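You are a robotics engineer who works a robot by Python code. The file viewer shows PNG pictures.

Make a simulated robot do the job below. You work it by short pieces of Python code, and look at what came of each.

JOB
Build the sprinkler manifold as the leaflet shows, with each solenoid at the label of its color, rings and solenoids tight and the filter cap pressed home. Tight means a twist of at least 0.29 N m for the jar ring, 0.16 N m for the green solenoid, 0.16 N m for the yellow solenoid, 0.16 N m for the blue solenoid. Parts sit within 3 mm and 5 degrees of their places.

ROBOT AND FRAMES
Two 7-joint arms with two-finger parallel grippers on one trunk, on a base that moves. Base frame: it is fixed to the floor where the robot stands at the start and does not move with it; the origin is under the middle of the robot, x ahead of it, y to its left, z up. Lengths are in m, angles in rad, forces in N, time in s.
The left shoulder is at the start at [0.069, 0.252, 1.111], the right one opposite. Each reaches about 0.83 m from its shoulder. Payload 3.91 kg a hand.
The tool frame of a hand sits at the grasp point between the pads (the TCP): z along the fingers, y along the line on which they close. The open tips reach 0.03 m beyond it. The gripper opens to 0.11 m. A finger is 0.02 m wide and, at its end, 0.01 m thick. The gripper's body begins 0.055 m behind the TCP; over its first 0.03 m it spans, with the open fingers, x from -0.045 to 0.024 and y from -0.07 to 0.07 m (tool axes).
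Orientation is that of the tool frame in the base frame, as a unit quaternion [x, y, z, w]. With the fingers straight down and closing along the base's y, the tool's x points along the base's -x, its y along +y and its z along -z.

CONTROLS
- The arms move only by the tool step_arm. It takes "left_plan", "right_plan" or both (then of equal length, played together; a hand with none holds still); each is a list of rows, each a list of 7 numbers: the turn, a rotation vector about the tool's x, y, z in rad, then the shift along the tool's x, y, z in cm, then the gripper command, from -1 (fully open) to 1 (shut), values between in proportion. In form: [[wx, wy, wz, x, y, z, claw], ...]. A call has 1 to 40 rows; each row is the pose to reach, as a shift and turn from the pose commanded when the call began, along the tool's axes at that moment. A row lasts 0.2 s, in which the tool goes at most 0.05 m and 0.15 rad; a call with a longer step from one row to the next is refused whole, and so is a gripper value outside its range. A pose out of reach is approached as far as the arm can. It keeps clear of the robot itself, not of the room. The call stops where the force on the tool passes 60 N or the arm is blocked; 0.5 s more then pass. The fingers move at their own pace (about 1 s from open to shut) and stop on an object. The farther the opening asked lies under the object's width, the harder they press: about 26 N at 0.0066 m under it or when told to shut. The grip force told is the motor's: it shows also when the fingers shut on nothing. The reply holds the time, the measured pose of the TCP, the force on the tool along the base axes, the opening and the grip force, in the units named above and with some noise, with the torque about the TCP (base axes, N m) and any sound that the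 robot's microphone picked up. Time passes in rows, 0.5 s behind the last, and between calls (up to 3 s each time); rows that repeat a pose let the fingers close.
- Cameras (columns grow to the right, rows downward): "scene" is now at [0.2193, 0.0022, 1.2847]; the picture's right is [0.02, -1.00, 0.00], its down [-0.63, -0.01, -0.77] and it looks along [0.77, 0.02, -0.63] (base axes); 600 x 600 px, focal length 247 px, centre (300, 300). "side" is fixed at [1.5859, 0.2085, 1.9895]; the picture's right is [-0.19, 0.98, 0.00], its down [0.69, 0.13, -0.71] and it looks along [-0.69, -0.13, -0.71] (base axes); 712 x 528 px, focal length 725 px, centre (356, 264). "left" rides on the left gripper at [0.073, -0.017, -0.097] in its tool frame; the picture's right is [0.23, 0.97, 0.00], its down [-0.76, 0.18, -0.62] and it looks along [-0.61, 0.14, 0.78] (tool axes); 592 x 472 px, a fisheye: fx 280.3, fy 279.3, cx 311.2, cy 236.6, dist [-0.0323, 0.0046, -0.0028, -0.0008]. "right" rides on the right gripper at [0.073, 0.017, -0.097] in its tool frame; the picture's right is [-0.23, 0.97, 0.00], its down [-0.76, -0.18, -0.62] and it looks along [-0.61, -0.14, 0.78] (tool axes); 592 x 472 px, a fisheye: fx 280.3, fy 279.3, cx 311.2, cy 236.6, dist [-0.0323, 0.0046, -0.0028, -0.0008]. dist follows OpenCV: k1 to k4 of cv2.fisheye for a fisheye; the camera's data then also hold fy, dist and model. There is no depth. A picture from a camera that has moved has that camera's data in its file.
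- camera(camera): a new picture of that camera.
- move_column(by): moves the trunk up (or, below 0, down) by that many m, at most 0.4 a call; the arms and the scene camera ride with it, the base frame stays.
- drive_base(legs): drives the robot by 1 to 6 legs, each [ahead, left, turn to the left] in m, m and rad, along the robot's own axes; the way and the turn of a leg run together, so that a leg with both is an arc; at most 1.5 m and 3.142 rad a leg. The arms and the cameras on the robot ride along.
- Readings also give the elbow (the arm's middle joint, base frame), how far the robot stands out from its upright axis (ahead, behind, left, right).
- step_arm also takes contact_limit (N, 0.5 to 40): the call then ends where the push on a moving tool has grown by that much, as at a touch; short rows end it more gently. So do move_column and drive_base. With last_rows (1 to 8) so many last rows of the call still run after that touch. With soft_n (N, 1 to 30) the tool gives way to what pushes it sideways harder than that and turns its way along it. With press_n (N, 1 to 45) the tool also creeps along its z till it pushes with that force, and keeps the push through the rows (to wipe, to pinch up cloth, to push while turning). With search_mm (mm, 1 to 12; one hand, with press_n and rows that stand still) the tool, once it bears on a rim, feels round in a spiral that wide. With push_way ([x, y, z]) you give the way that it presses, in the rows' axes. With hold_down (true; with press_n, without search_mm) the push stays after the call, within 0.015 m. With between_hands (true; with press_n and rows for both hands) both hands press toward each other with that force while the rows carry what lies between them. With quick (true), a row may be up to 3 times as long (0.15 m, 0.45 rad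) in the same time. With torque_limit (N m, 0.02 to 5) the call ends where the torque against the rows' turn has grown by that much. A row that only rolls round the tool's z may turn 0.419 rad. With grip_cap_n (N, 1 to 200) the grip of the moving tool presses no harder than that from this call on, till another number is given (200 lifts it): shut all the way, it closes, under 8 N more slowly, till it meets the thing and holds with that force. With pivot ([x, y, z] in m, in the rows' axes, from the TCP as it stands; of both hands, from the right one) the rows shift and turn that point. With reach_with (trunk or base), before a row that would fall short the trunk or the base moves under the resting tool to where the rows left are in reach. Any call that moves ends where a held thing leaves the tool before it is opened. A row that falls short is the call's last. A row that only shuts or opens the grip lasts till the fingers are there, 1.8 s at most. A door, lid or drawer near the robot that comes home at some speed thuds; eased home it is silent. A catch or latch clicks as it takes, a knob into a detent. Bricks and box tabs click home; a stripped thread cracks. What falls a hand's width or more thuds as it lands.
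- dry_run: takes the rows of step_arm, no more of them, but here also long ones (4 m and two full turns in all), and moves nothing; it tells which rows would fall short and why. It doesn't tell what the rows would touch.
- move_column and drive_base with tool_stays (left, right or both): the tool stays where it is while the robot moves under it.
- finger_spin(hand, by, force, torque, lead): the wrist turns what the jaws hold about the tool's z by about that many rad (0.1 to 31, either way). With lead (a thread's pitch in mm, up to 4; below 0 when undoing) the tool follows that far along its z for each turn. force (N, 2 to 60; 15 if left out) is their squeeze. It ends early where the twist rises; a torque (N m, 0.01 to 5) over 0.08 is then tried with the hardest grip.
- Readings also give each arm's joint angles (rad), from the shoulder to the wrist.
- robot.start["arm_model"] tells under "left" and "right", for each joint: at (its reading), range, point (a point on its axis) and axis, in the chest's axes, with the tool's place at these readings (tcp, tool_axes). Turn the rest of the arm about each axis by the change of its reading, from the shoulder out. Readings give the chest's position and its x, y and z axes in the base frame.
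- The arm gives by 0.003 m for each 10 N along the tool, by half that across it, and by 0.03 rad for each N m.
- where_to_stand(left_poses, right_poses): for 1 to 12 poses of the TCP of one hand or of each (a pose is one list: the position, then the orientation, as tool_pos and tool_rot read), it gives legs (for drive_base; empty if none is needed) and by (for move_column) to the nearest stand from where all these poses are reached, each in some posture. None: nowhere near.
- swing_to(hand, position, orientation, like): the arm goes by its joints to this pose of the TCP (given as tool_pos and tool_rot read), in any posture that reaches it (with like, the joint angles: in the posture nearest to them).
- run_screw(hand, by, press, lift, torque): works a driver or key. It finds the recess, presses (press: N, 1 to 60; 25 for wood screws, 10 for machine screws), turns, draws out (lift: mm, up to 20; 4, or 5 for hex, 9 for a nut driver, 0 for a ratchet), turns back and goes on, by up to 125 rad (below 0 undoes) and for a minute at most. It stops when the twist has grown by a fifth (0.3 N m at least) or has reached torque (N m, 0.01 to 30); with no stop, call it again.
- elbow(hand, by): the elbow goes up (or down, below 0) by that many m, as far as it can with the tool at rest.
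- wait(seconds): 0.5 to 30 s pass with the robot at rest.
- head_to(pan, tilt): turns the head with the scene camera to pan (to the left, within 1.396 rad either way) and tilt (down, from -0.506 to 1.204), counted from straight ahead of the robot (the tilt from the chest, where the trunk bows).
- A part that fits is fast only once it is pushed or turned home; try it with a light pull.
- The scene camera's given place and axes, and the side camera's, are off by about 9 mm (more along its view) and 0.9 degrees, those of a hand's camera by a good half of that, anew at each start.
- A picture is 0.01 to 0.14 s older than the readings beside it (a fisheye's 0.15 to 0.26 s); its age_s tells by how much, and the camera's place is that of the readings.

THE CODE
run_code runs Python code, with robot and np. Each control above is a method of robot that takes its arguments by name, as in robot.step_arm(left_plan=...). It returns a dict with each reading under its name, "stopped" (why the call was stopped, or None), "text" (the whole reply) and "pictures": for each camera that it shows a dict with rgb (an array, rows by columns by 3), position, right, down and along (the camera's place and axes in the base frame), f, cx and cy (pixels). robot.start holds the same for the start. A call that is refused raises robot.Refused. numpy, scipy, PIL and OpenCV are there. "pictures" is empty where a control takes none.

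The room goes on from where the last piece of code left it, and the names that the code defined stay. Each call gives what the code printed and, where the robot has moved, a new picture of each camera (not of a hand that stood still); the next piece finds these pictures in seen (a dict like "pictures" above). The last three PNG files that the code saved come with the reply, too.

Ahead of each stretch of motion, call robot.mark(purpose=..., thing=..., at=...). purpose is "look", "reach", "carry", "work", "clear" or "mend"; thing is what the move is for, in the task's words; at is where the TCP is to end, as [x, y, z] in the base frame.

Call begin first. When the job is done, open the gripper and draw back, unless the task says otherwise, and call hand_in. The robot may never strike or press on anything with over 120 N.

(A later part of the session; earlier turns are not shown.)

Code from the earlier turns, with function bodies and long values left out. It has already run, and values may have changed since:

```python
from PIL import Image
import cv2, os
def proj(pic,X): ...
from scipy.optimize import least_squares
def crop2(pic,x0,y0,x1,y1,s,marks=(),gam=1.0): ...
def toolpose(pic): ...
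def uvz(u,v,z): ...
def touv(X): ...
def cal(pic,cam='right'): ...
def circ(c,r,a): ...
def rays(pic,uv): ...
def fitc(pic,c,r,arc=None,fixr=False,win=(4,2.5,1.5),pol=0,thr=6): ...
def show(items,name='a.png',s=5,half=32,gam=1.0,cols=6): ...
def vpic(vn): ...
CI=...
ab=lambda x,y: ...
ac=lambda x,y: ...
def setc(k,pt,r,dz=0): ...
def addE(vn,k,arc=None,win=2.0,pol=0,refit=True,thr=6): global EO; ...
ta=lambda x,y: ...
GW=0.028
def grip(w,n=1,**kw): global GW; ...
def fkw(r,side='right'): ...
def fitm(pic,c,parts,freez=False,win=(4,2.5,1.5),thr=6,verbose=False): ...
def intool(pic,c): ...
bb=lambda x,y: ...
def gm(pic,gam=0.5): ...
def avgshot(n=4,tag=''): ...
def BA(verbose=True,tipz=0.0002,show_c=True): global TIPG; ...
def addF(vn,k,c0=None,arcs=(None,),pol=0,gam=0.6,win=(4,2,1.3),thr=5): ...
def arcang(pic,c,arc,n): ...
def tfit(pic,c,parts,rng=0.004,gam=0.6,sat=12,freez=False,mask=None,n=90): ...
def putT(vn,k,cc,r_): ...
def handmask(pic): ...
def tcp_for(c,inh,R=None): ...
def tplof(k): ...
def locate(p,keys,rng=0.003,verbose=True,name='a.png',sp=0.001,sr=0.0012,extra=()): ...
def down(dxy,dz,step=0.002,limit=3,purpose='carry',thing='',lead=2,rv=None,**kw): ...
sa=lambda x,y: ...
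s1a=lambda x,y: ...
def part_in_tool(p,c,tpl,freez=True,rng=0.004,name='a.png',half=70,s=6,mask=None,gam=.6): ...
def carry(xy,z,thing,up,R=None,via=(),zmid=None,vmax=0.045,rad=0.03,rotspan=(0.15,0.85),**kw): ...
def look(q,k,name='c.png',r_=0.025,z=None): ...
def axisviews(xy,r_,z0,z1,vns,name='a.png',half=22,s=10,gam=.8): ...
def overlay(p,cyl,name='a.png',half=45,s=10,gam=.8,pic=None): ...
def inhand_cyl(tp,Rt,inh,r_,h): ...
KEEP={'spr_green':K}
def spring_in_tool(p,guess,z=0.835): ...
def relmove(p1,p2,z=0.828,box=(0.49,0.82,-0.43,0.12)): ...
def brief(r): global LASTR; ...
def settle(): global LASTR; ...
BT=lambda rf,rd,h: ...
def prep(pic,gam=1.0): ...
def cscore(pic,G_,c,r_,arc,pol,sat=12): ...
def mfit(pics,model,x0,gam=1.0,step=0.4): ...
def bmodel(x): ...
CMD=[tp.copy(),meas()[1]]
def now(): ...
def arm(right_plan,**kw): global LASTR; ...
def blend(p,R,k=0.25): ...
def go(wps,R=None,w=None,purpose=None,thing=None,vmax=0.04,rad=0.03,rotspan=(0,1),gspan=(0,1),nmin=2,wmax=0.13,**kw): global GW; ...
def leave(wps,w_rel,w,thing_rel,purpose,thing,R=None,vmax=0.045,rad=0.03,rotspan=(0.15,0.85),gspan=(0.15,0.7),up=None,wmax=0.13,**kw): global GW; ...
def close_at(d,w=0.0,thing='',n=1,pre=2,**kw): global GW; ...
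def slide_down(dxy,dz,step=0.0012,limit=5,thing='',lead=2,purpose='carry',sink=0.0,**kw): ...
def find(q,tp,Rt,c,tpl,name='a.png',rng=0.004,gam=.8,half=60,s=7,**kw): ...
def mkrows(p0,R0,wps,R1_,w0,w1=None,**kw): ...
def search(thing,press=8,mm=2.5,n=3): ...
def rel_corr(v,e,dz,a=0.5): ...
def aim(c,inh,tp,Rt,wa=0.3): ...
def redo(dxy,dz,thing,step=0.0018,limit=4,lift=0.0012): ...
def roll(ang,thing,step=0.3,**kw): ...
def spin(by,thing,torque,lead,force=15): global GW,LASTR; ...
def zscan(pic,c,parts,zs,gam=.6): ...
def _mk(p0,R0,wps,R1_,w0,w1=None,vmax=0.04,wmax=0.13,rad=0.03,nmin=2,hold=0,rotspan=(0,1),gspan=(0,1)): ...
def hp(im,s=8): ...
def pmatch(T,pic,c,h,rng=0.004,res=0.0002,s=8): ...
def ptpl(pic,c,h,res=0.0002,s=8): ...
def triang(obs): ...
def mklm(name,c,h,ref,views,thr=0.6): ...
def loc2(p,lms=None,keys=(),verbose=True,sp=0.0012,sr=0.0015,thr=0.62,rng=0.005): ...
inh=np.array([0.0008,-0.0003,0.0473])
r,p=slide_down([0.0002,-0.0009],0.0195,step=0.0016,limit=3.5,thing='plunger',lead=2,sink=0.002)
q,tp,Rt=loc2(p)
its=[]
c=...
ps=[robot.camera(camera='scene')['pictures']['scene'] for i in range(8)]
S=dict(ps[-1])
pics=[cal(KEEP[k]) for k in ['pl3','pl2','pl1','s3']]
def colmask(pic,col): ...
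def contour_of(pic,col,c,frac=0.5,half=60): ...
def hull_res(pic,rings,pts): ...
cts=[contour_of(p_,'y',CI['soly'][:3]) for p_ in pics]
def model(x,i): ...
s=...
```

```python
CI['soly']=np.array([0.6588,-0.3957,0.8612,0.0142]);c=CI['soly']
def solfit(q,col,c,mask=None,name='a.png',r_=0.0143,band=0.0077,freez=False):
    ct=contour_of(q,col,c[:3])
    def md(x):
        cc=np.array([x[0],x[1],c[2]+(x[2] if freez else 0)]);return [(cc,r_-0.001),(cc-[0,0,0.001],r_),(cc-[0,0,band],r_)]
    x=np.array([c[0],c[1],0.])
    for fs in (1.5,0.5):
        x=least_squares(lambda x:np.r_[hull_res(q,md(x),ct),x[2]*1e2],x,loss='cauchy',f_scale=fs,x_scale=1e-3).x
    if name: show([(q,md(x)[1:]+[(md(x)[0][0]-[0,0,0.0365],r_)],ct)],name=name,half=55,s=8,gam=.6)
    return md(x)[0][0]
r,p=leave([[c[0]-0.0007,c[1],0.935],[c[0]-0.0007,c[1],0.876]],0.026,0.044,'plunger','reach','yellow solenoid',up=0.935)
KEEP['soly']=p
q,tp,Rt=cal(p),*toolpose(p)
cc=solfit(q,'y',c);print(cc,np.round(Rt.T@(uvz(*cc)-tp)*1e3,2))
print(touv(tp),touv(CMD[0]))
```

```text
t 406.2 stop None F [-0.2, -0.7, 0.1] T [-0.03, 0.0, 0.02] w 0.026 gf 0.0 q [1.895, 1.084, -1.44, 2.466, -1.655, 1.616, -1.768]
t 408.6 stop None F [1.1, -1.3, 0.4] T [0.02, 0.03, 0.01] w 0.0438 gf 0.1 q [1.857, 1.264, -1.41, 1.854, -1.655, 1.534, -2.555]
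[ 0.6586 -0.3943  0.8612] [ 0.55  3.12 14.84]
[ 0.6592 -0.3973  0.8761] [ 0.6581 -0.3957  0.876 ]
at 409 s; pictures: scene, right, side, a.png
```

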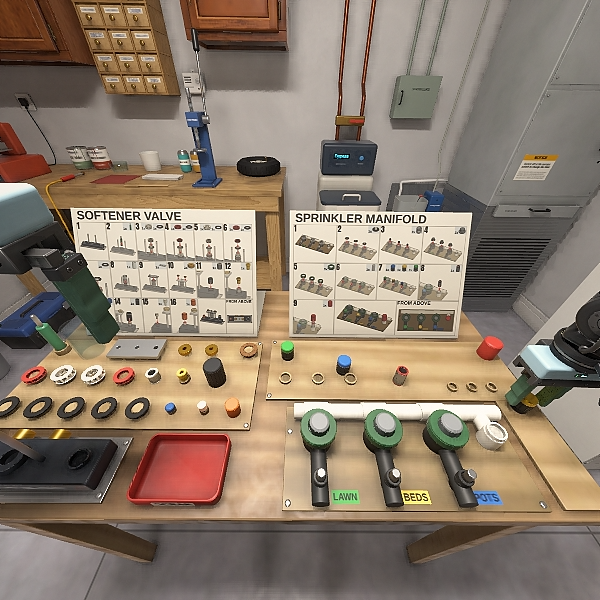

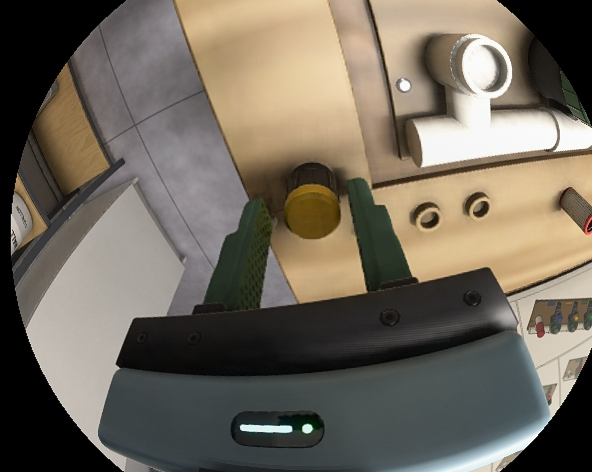

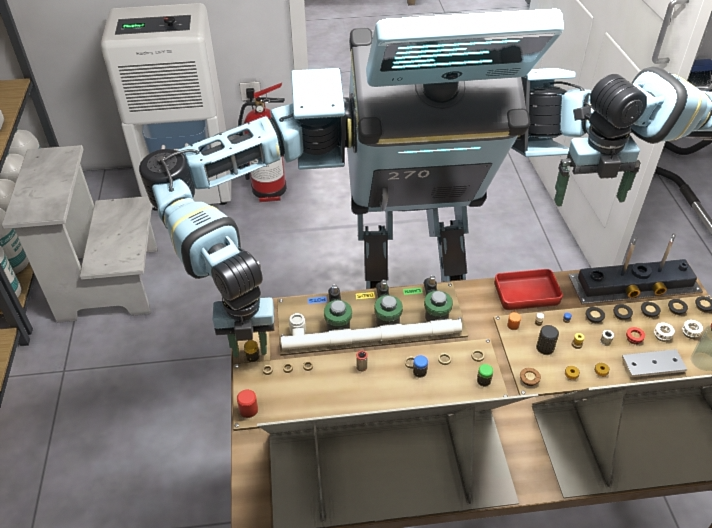

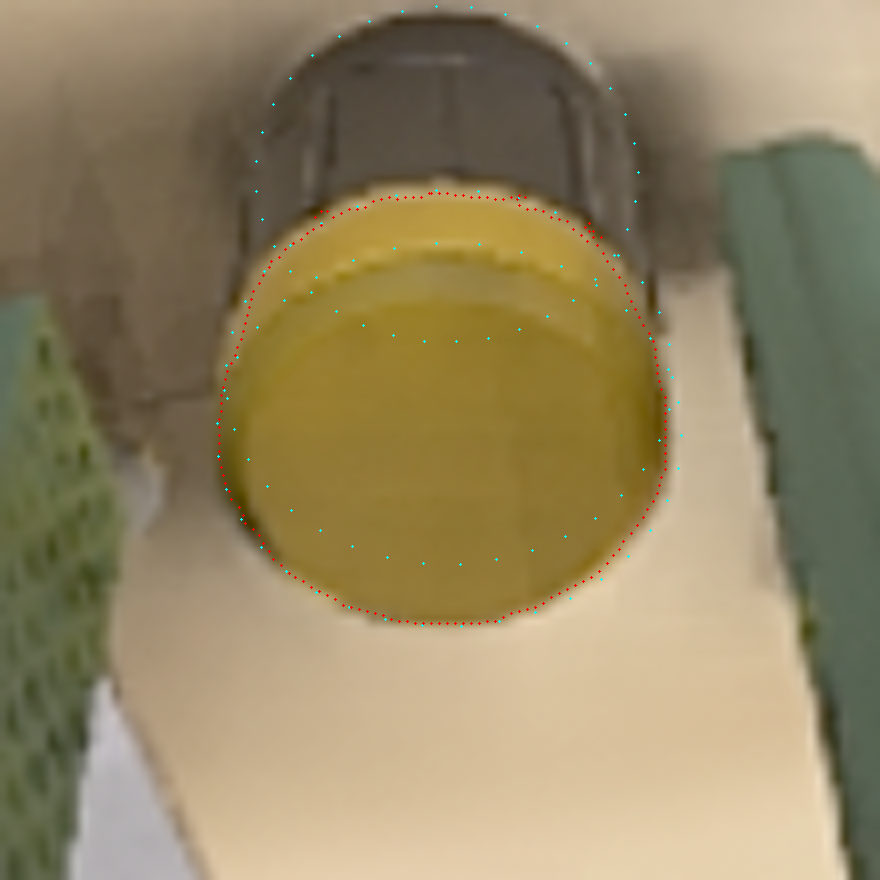

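```python
r,G=close_at([0.0009,0.0025,0],0.0,'yellow solenoid',pre=1,grip_cap_n=200)
q,tp,Rt=cal(G),*toolpose(G)
cc=solfit(q,'y',c,r_=0.0140);vv=Rt.T@(uvz(*cc)-tp);print(cc,np.round(vv*1e3,2))
print(touv(tp),touv(CMD[0]))
```

```text
t 409.8 stop None F [0.1, -0.7, 0.2] T [-0.01, 0.03, 0.01] w 0.0271 gf 25.2 q [1.855, 1.265, -1.408, 1.866, -1.655, 1.536, -2.543]
[ 0.6585 -0.3947  0.8612] [-0.13 -0.07 14.22]
[ 0.6584 -0.3946  0.8754] [ 0.6572 -0.3932  0.876 ]
at 410 s; pictures: scene, right, side, a.png
```

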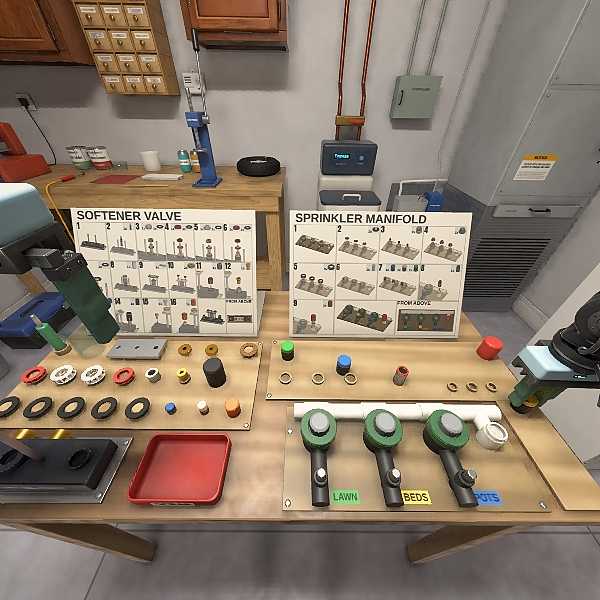

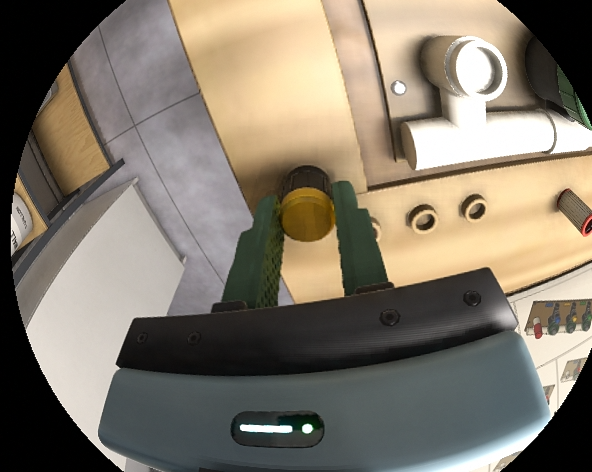

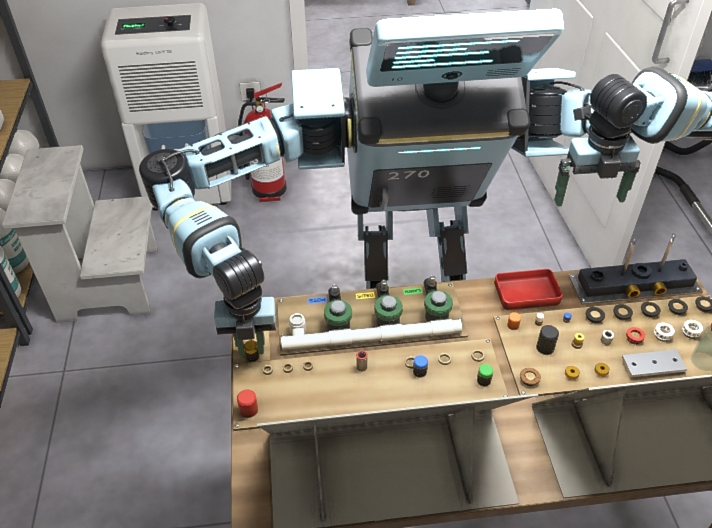

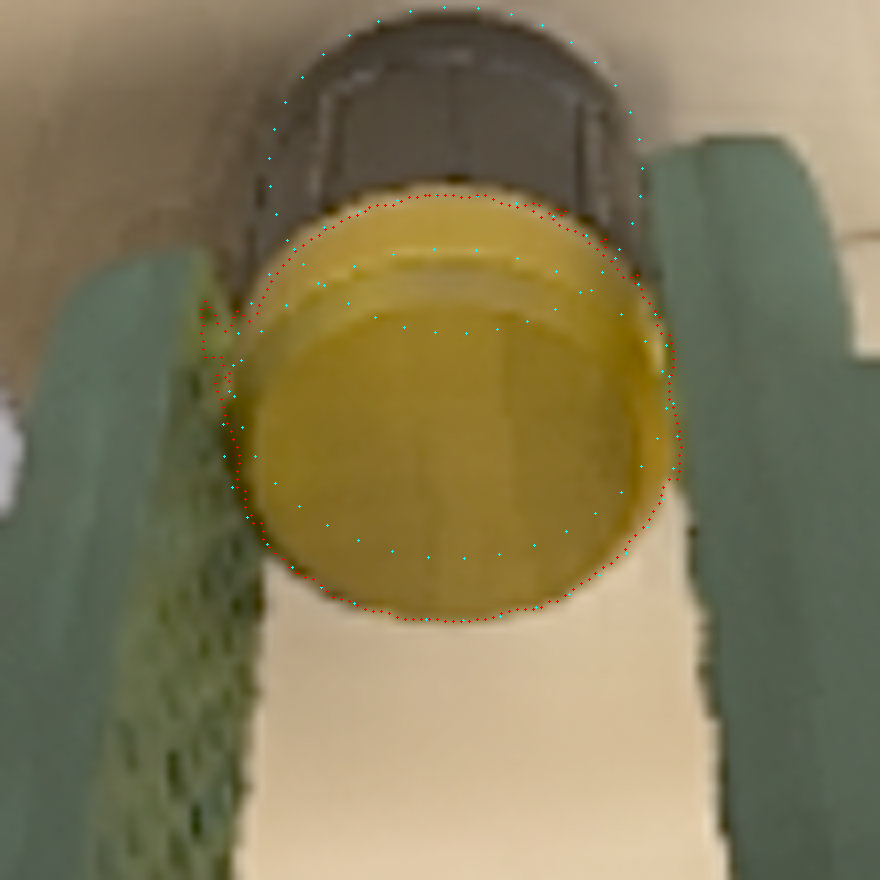

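```python
inh=np.array([0.0000,-0.0003,0.0507])
c=CI['p_yel'];xy=tcp_for(c,inh)+[0.0003,0.0005]
r,p=carry(xy,0.8835+inh[2],'yellow solenoid',up=0.968,rad=0.025)
KEEP['sol_yel']=p
def report(p,c,name='b.png',r_=0.014,h=0.0365,half=60):
    q,tp,Rt=loc2(p);print(touv(tp),touv(CMD[0]),'bottom-target',np.round((touv(tp+Rt@inh)-c[:3])*1e3,2),'cmd',np.round((touv(CMD[0]+CMD[1]@inh)-c[:3])*1e3,2),'tilt',np.round(Rt[:2,2],4))
    if name: overlay(p,inhand_cyl(tp,Rt,inh,r_,h)+[(c[:3],c[3])],name=name,half=half,s=7,gam=.45,pic=q)
    return q,tp,Rt
q,tp,Rt=report(p,c)
```

```text
t 413.0 stop None F [-0.2, -0.5, -0.1] T [0.0, 0.0, 0.0] w 0.0274 gf 26.6 q [1.997, 0.677, -1.419, 2.393, -1.543, 1.688, -1.429]
  loc2: tool shift mm [ 1.14 -1.14 -0.05] rot [-0.4  0.4 -1.6] [('LAWN', 0.94, [-0.1, 0.0]), ('BEDS', 0.94, [0.0, 0.1]), ('POTS', 0.93, [0.1, 0.1]), ('scr5', 0.8, [0.0, -0.2])]
[ 0.5255 -0.1133  0.9355] [ 0.5266 -0.1129  0.9342] bottom-target [-0.71 -0.   24.4 ] cmd [ 0.3  0.5 23.1] tilt [ 0.0024 -0.0015]
at 414 s; pictures: scene, right, side, b.png
```

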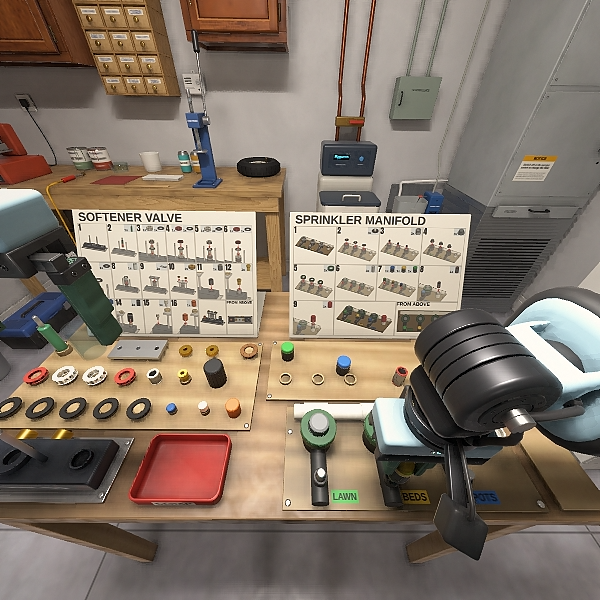

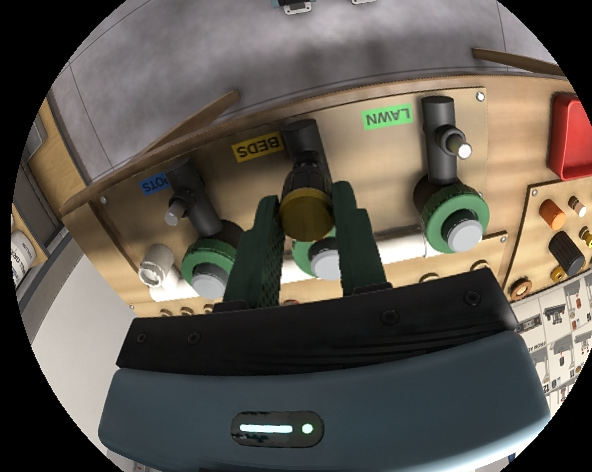

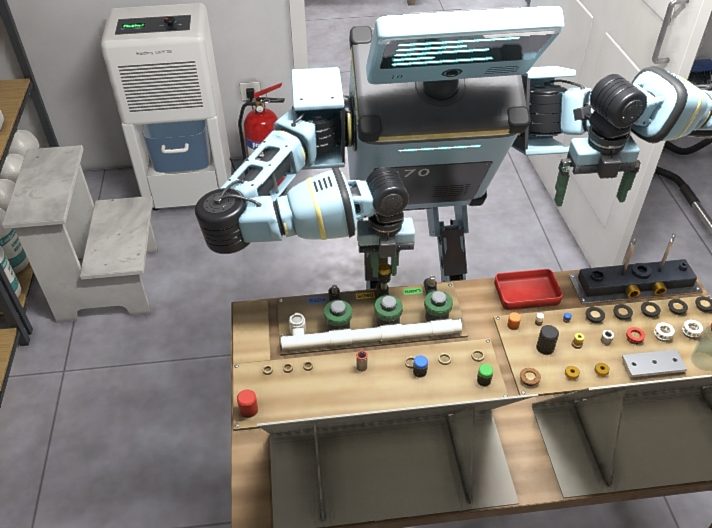

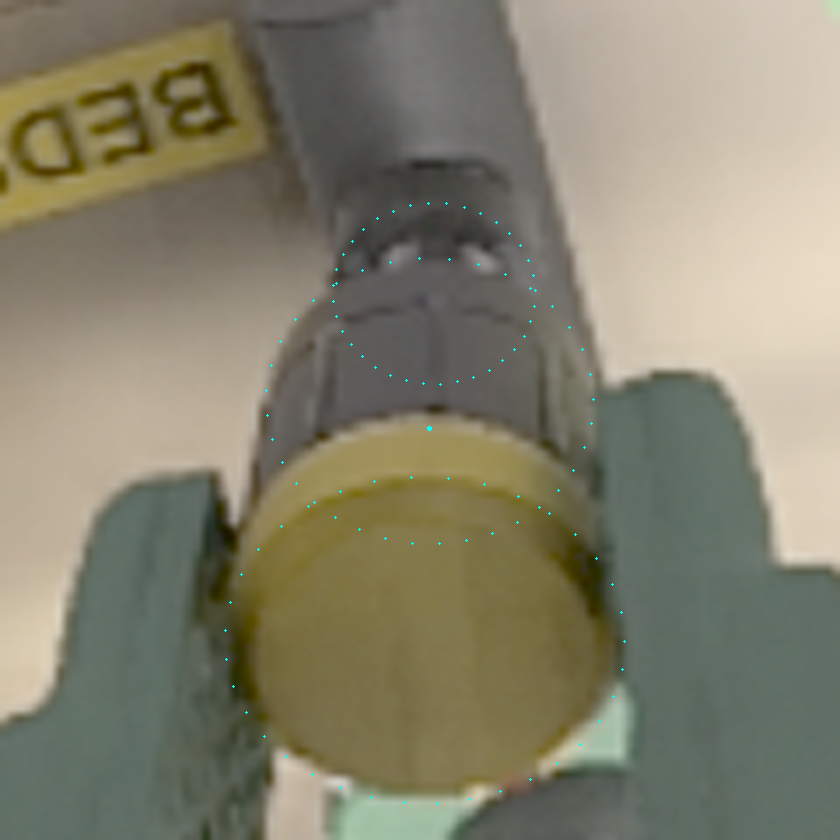

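```python
r,p=slide_down([0.0,0.0002],0.034,step=0.0022,limit=4,thing='yellow solenoid',lead=1,sink=0.003)
q,tp,Rt=report(p,c)
```

```text
t 416.4 stop stopped in row 12 (right hand): the force on the tool changed by as mu F [-0.1, -0.3, -0.5] T [0.03, 0.01, 0.02] w 0.0274 gf 25.9 q [1.946, 0.682, -1.459, 2.393, -1.621, 1.667, -1.438]
  loc2: tool shift mm [1.32 0.35 0.49] rot [-0.3  0.5 -0.4] [('LAWN', 0.96, [-0.1, -0.0]), ('BEDS', 0.95, [0.1, 0.0]), ('POTS', 0.93, [0.0, 0.1]), ('scr5', 0.76, [0.1, -0.0])]
[ 0.5259 -0.1133  0.9117] [ 0.5266 -0.1127  0.9116] bottom-target [-0.3  -0.06  0.57] cmd [0.3  0.7  0.48] tilt [ 0.0014 -0.0016]
at 416 s; pictures: scene, right, side, b.png
```

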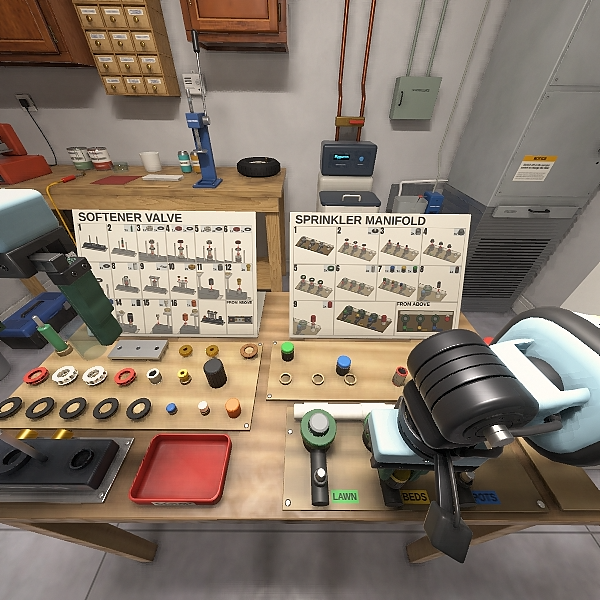

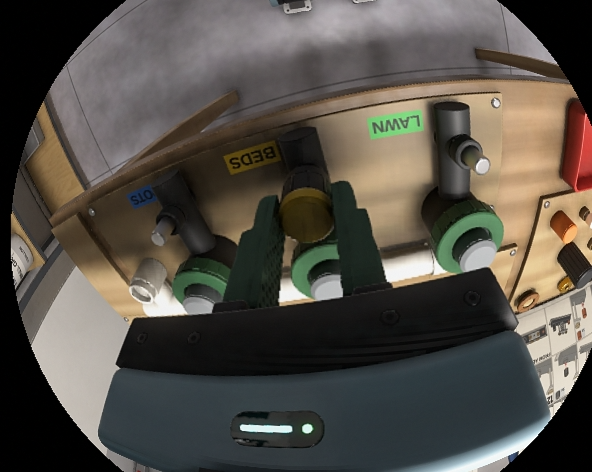

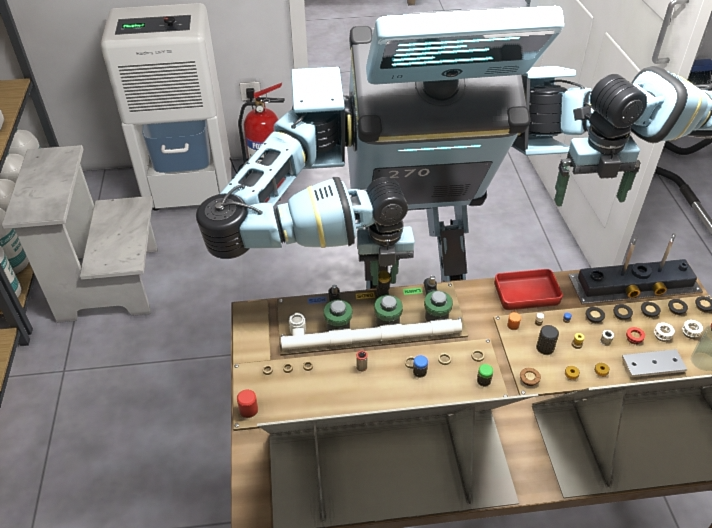

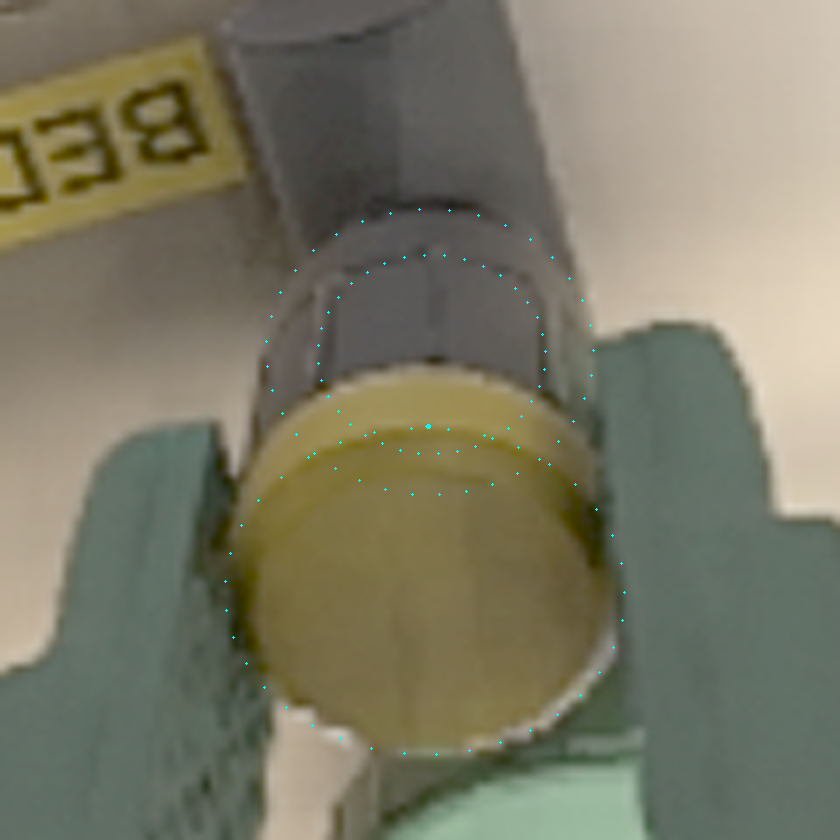

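```python
r,p=redo([0.0008,0.0],0.008,'yellow solenoid',step=0.0014,limit=4,lift=0.0005)
q,tp,Rt=report(p,c)
```

```text
t 417.9 stop stopped in row 5 (right hand): the force on the tool changed by as muc F [-0.1, -0.2, 0.6] T [-0.01, -0.02, -0.03] w 0.0274 gf 26.2 q [1.946, 0.684, -1.457, 2.389, -1.621, 1.669, -1.443]
  loc2: tool shift mm [ 2.07 -1.27 -1.16] rot [-0.4 -0.2 -0.3] [('LAWN', 0.95, [-0.1, -0.0]), ('BEDS', 0.95, [0.1, 0.1]), ('POTS', 0.93, [-0.0, 0.0]), ('scr5', 0.78, [-0.0, 0.0])]
[ 0.5271 -0.1141  0.9121] [ 0.527  -0.1127  0.9121] bottom-target [ 1.   -0.76  1.02] cmd [0.7  0.7  0.97] tilt [ 0.004  -0.0001]
at 418 s; pictures: scene, side, b.png
```

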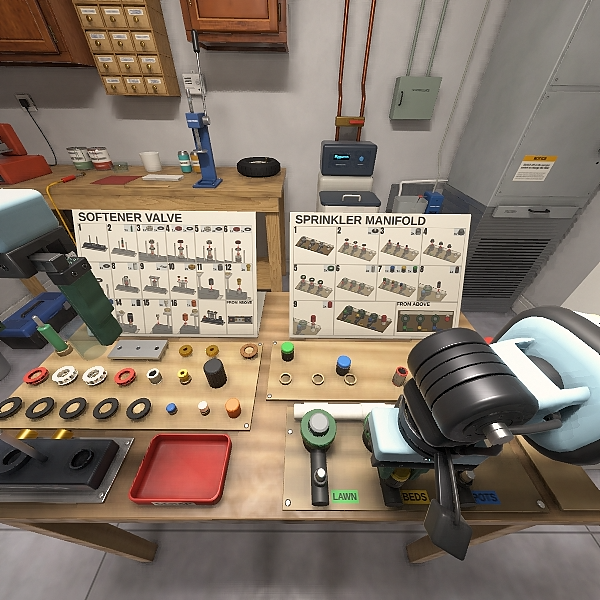

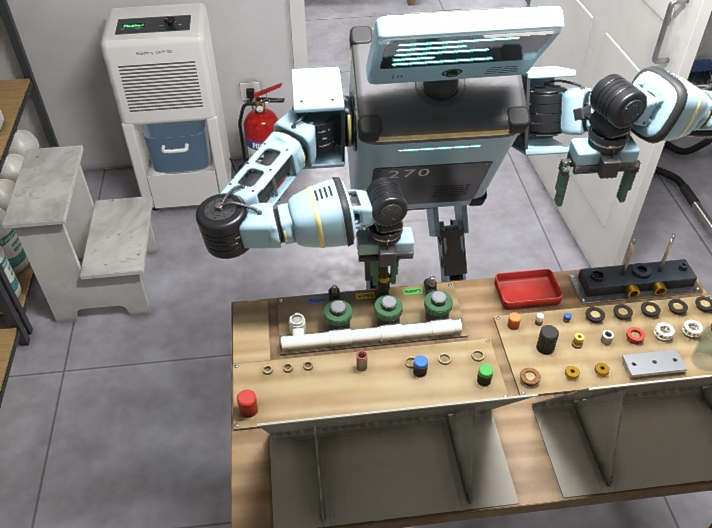

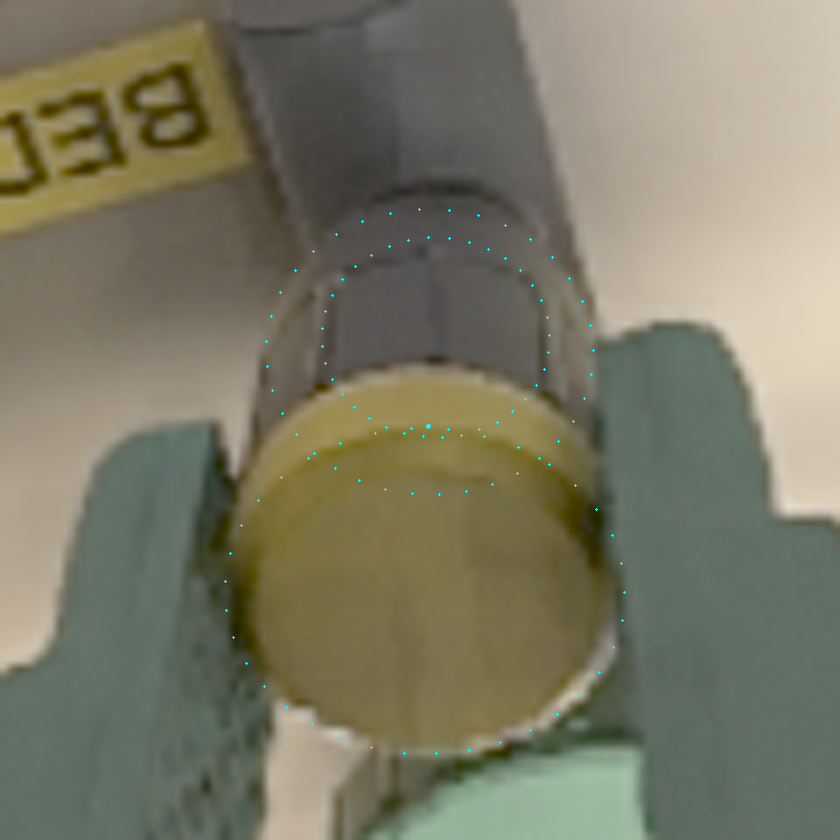

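```python
r,p=search('yellow solenoid',press=8,mm=2.0);print(r['text'])
q,tp,Rt=report(p,c)
```

```text
t 435.2 stop None F [4.4, -2.0, 5.6] T [-0.19, -0.22, -0.05] w 0.0274 gf 25.9 q [1.902, 0.684, -1.429, 2.391, -1.644, 1.684, -1.426]
    ['the right tool went since the first touch: [0.0, -0.0002, -0.0009]']
t: 435.2
left_tool_pos: [0.4617, 0.4194, 1.1322]
left_tool_rot: [-0.145, 0.989, -0.001, 0.0]
left_ft_force: [-0.9, 0.6, 0.8]
left_mean force: [0.03, -0.02, -0.03]
left_torque: [0.01, -0.03, 0.03]
left_grip_width: 0.1099
left_gripper_force: 0.0
left_joint angles: [2.527, 0.981, -1.37, 2.103, -1.038, 1.913, -1.899]
left_elbow: [0.2747, 0.6364, 1.204]
right_tool_pos: [0.5358, 0.0428, 0.9076]
right_tool_rot: [-0.134, 0.991, 0.004, -0.002]
right_ft_force: [4.4, -2.0, 5.6]
right_mean force: [0.63, -1.41, 6.99]
right_torque: [-0.19, -0.22, -0.05]
right_grip_width: 0.0274
right_gripper_force: 25.9
right_joint angles: [1.902, 0.684, -1.429, 2.391, -1.644, 1.684, -1.426]
right_elbow: [0.6348, -0.248, 1.0642]
right joints allow a turn about the tool's z of: [4.363, -1.571]
the right tool went since the first touch: [0.0, -0.0002, -0.0009]
trunk travel left (down, up): [-0.373, 0.142]
robot x, y, heading: [0.1771, 0.0752, 0.29]
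stands out: [0.419, 0.3, 0.581, 0.506]
chest position: [0.2281, 0.0869, 1.1176]
chest axes: [[0.8365, 0.2503, -0.4874], [-0.2864, 0.9581, 0.0004], [0.4671, 0.1392, 0.8732]]
head pan, tilt: [0.023, 0.688]
  loc2: tool shift mm [ 1.26 -1.2  -1.11] rot [-0.2 -1.9  3.7] [('LAWN', 0.95, [-0.0, 0.1]), ('BEDS', 0.94, [0.1, -0.1]), ('POTS', 0.94, [-0.2, -0.2]), ('scr5', 0.75, [-0.1, 0.2])]
[ 0.5267 -0.1136  0.9073] [ 0.5257 -0.1131  0.9079] bottom-target [ 0.34  0.1  -3.75] cmd [-0.64  0.69 -3.23] tilt [-0.0034  0.0062]
at 435 s; pictures: scene, right, side, b.png
```

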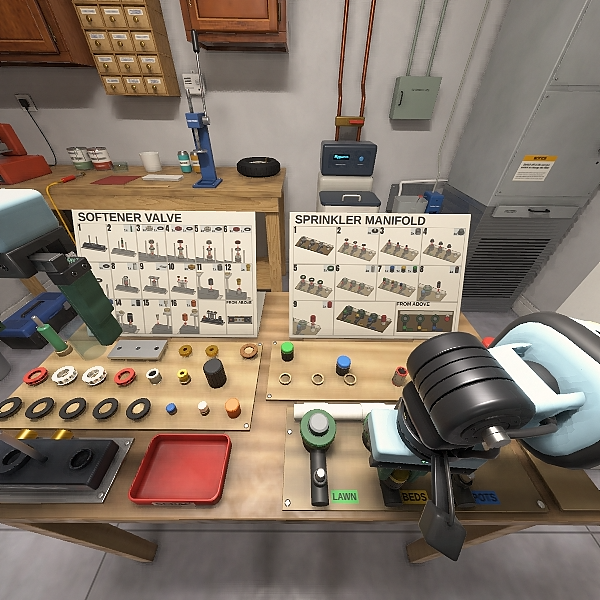

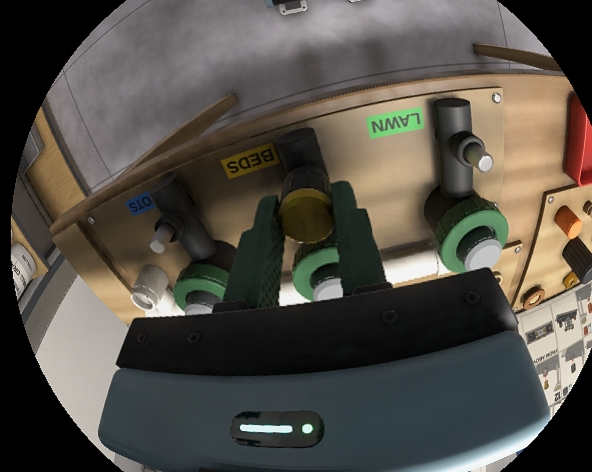

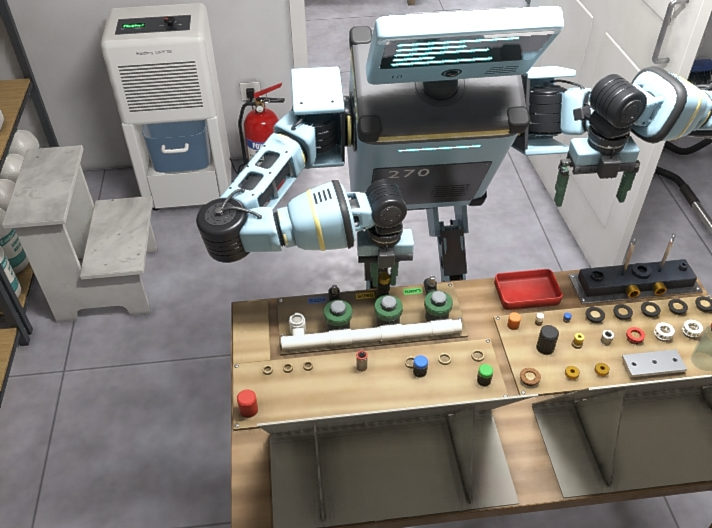

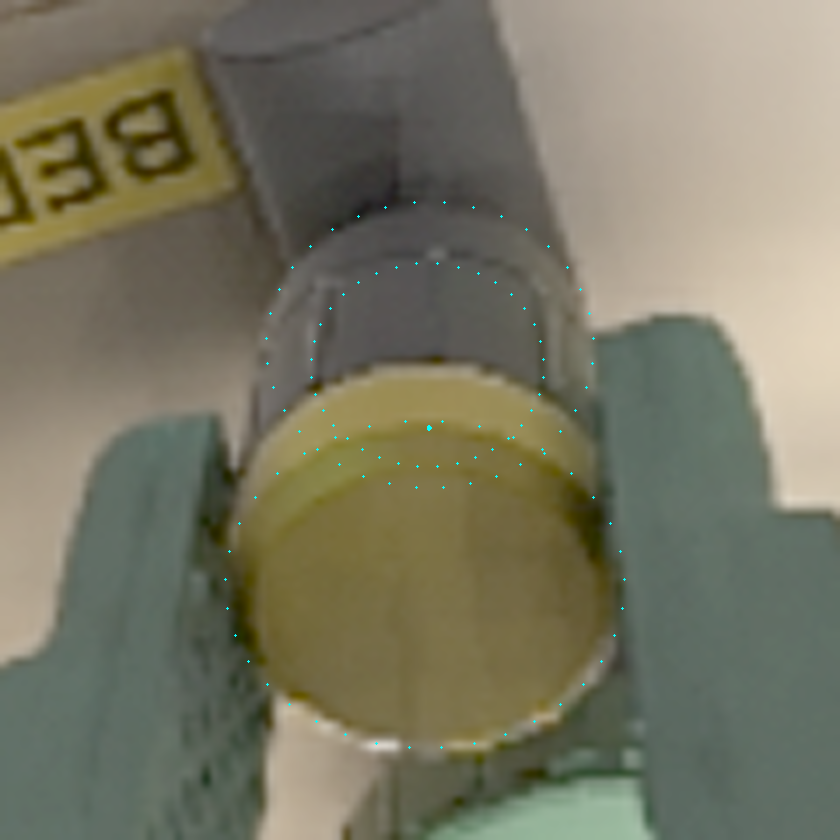

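```python
r=roll(4.0,'yellow solenoid',step=0.34,press_n=4,torque_limit=0.12);print(r['stopped']);print(r['text'][:200])
```

```text
t 438.3 stop None F [2.8, -1.4, 1.7] T [-0.07, -0.15, 0.03] w 0.0274 gf 25.6 q [1.705, 0.646, -1.236, 2.396, -1.702, 1.85, 2.553]
   moved [-1.48  0.21 -1.19] at [ 0.5243 -0.1129  0.9067] tilt [-0.0021  0.0069]
None
t: 438.3
left_tool_pos: [0.4615, 0.4195, 1.1323]
left_tool_rot: [-0.145, 0.989, -0.001, 0.0]
left_ft_force: [-0.3, -0.3, 0.1]
left_torque: [-0.02, 0.02, -0.01]
left_grip_width: 0.1099
left_gripper_for
at 438 s; pictures: scene, right, side
```

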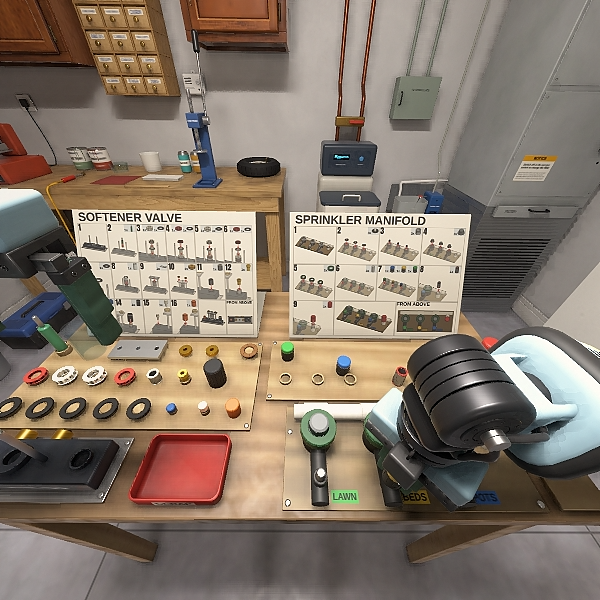

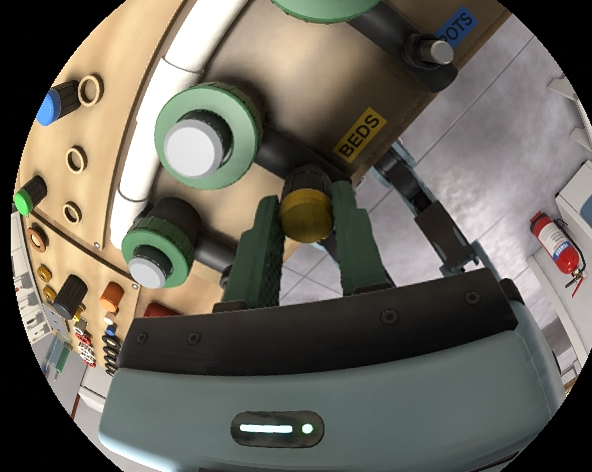

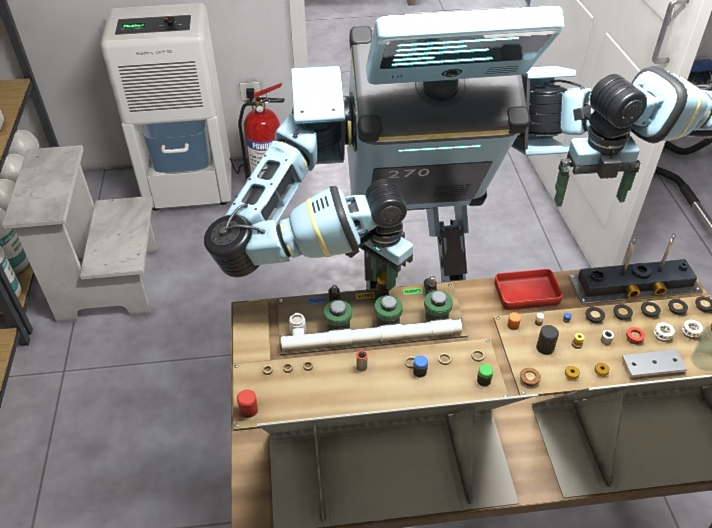

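```python
r=spin(20,'yellow solenoid',0.21,2.0);print(r['text'][:400])
```

```text
t 498.1 stop the twist at the wrist rose to the torque asked for F [0.1, 0.3, 0.0] T [0.0, -0.02, -0.02] w 0.0434 gf 0.0 q [1.578, 0.613, -1.122, 2.396, -1.761, 1.95, 0.712]
    ['fingers rolled: 14.853', 'strokes: 7', 'stopped: the twist at the wrist rose to the torque asked for']
the twist at the wrist rose to the torque asked for
   moved [ 0.51 -0.92 -4.58] at [ 0.5248 -0.1138  0.9021] yaw -2.2 tilt [0.002  0.0092] elbow [0.6144, -0.2384, 0.9779]
t: 498.1
left_tool_pos: [0.4613, 0.4198, 1.1322]
left_tool_rot: [-0.145, 0.989, -0.001, 0.0]
left_ft_force: [-0.5, 1.1, 0.9]
left_mean force: [0.22, -0.21, -0.05]
left_torque: [0.02, 0.02, -0.02]
left_grip_width: 0.1099
left_gripper_force: 0.0
left_joint angles: [2.527, 0.981, -1.37, 2.103, -1.038, 1.913, -1.899]
left_elbow: [0.2747, 0.637, 1.2059]
right_tool_pos: [0.5346, 0.0409, 0.9025]
right_to
at 498 s; pictures: scene, right, side
```

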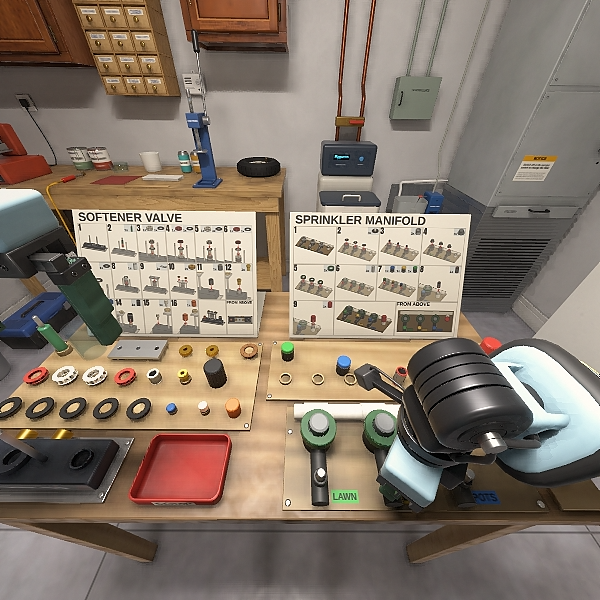

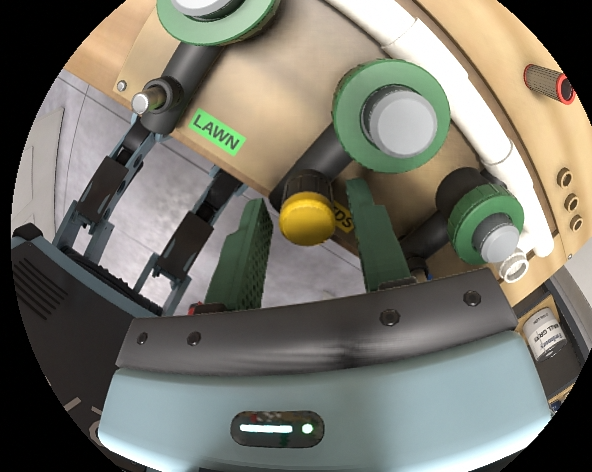

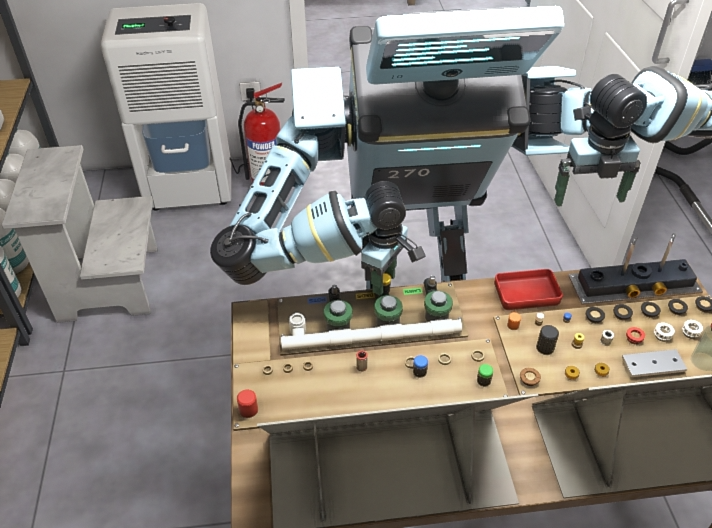

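```python
p=avgshot();KEEP['sol_yel_done']=p
q,tp,Rt=loc2(p)
cc=solfit(q,'y',[*CI['p_yel'][:2],0.888],r_=0.0140,freez=True);print(cc,cc-CI['p_yel'][:3])
# with the centre fixed on the port's axis, the height follows
ct=contour_of(q,'y',[*CI['p_yel'][:2],0.888])
zz=least_squares(lambda z:hull_res(q,[(np.r_[CI['p_yel'][:2],z[0]],0.013),(np.r_[CI['p_yel'][:2],z[0]-0.001],0.014),(np.r_[CI['p_yel'][:2],z[0]-0.0077],0.014)],ct),[0.888],loss='cauchy',x_scale=1e-3).x;print('top z',zz)
for nm,col in (('solg','g'),('solb','b')):
    for k,pp in KEEP.items():
        pic=cal(pp);px=proj(pic,uvz(*CI[nm][:2],0.8612))[0];d=np.linalg.norm(pic['position']-uvz(*CI[nm][:3]))
        if 40<px[0]<550 and 30<px[1]<250 and d<0.24:
            try: print(nm,k,np.round(px),round(d,3),solfit(pic,col,[*CI[nm][:2],0.8612],r_=0.014,name=None))
            except Exception as e: print(nm,k,'fail')
```

```text
loc2: tool shift mm [2.26 0.23 0.17] rot [0.4 0.  0.2] [('LAWN', 0.97, [0.2, -0.1]), ('BEDS', 0.74, [-0.0, 0.1]), ('scr5', 0.79, [-0.1, 0.0])]
[ 0.5258 -0.114   0.8886] [-0.0004 -0.0003  0.0282]
top z [0.8893]
solg b2 [543. 153.] 0.162 [0.7617 0.0588 0.8612]
solg b1 [447. 186.] 0.133 [0.7618 0.0577 0.8612]
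solb b3 [430. 248.] 0.155 [ 0.7313 -0.0631  0.8612]
solb b2 [283. 113.] 0.109 [ 0.7283 -0.0645  0.8612]
solb b1 [159. 178.] 0.133 [ 0.7281 -0.0667  0.8612]
at 498 s; pictures: a.png
```

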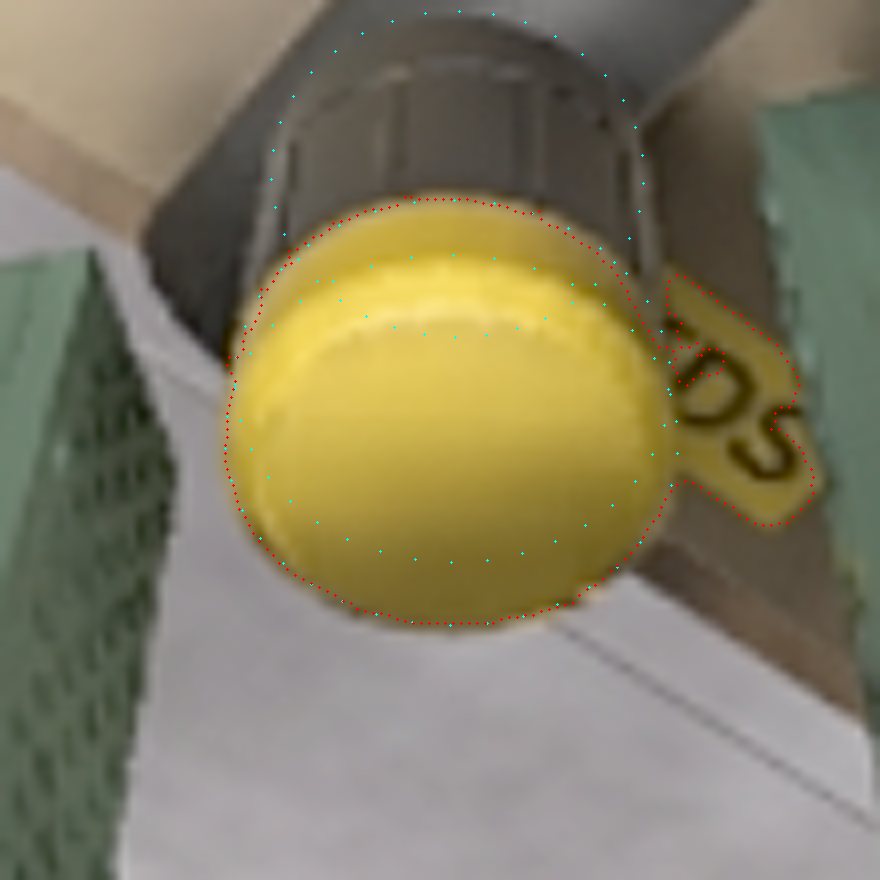

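```python
blend(tp,Rt,0.4)
CI['solg']=np.array([0.7618,0.058,0.8612,0.014]);c=CI['solg']
r,p=leave([[c[0]-0.0010,c[1],0.945],[c[0]-0.0010,c[1],0.876]],GW,0.044,'yellow solenoid','reach','green solenoid',up=0.945,rotspan=(0.06,0.85),wmax=0.147)
KEEP['solg']=p;print(r['right_elbow'])
q,tp,Rt=cal(p),*toolpose(p)
cc=solfit(q,'g',c,r_=0.014);print(cc,np.round(Rt.T@(uvz(*cc)-tp)*1e3,2))
print(touv(tp),touv(CMD[0]),Rt[:2,2])
```

```text
true-cmd mm [ 2.34  0.88 -0.02] mrad [ 0.1 -0.4 -1.9]
t 503.9 stop None F [0.6, 0.3, -0.4] T [0.03, 0.0, -0.02] w 0.0434 gf 0.2 q [1.944, -0.016, -1.489, 1.072, -1.724, 1.58, -2.065]
[0.6228, -0.0208, 1.0672]
[0.7627 0.0565 0.8612] [-3.15 -3.12 15.89]
[0.7596 0.0596 0.8771] [0.7608 0.058  0.876 ] [-0.004   0.0015]
at 504 s; pictures: scene, right, side, a.png
```

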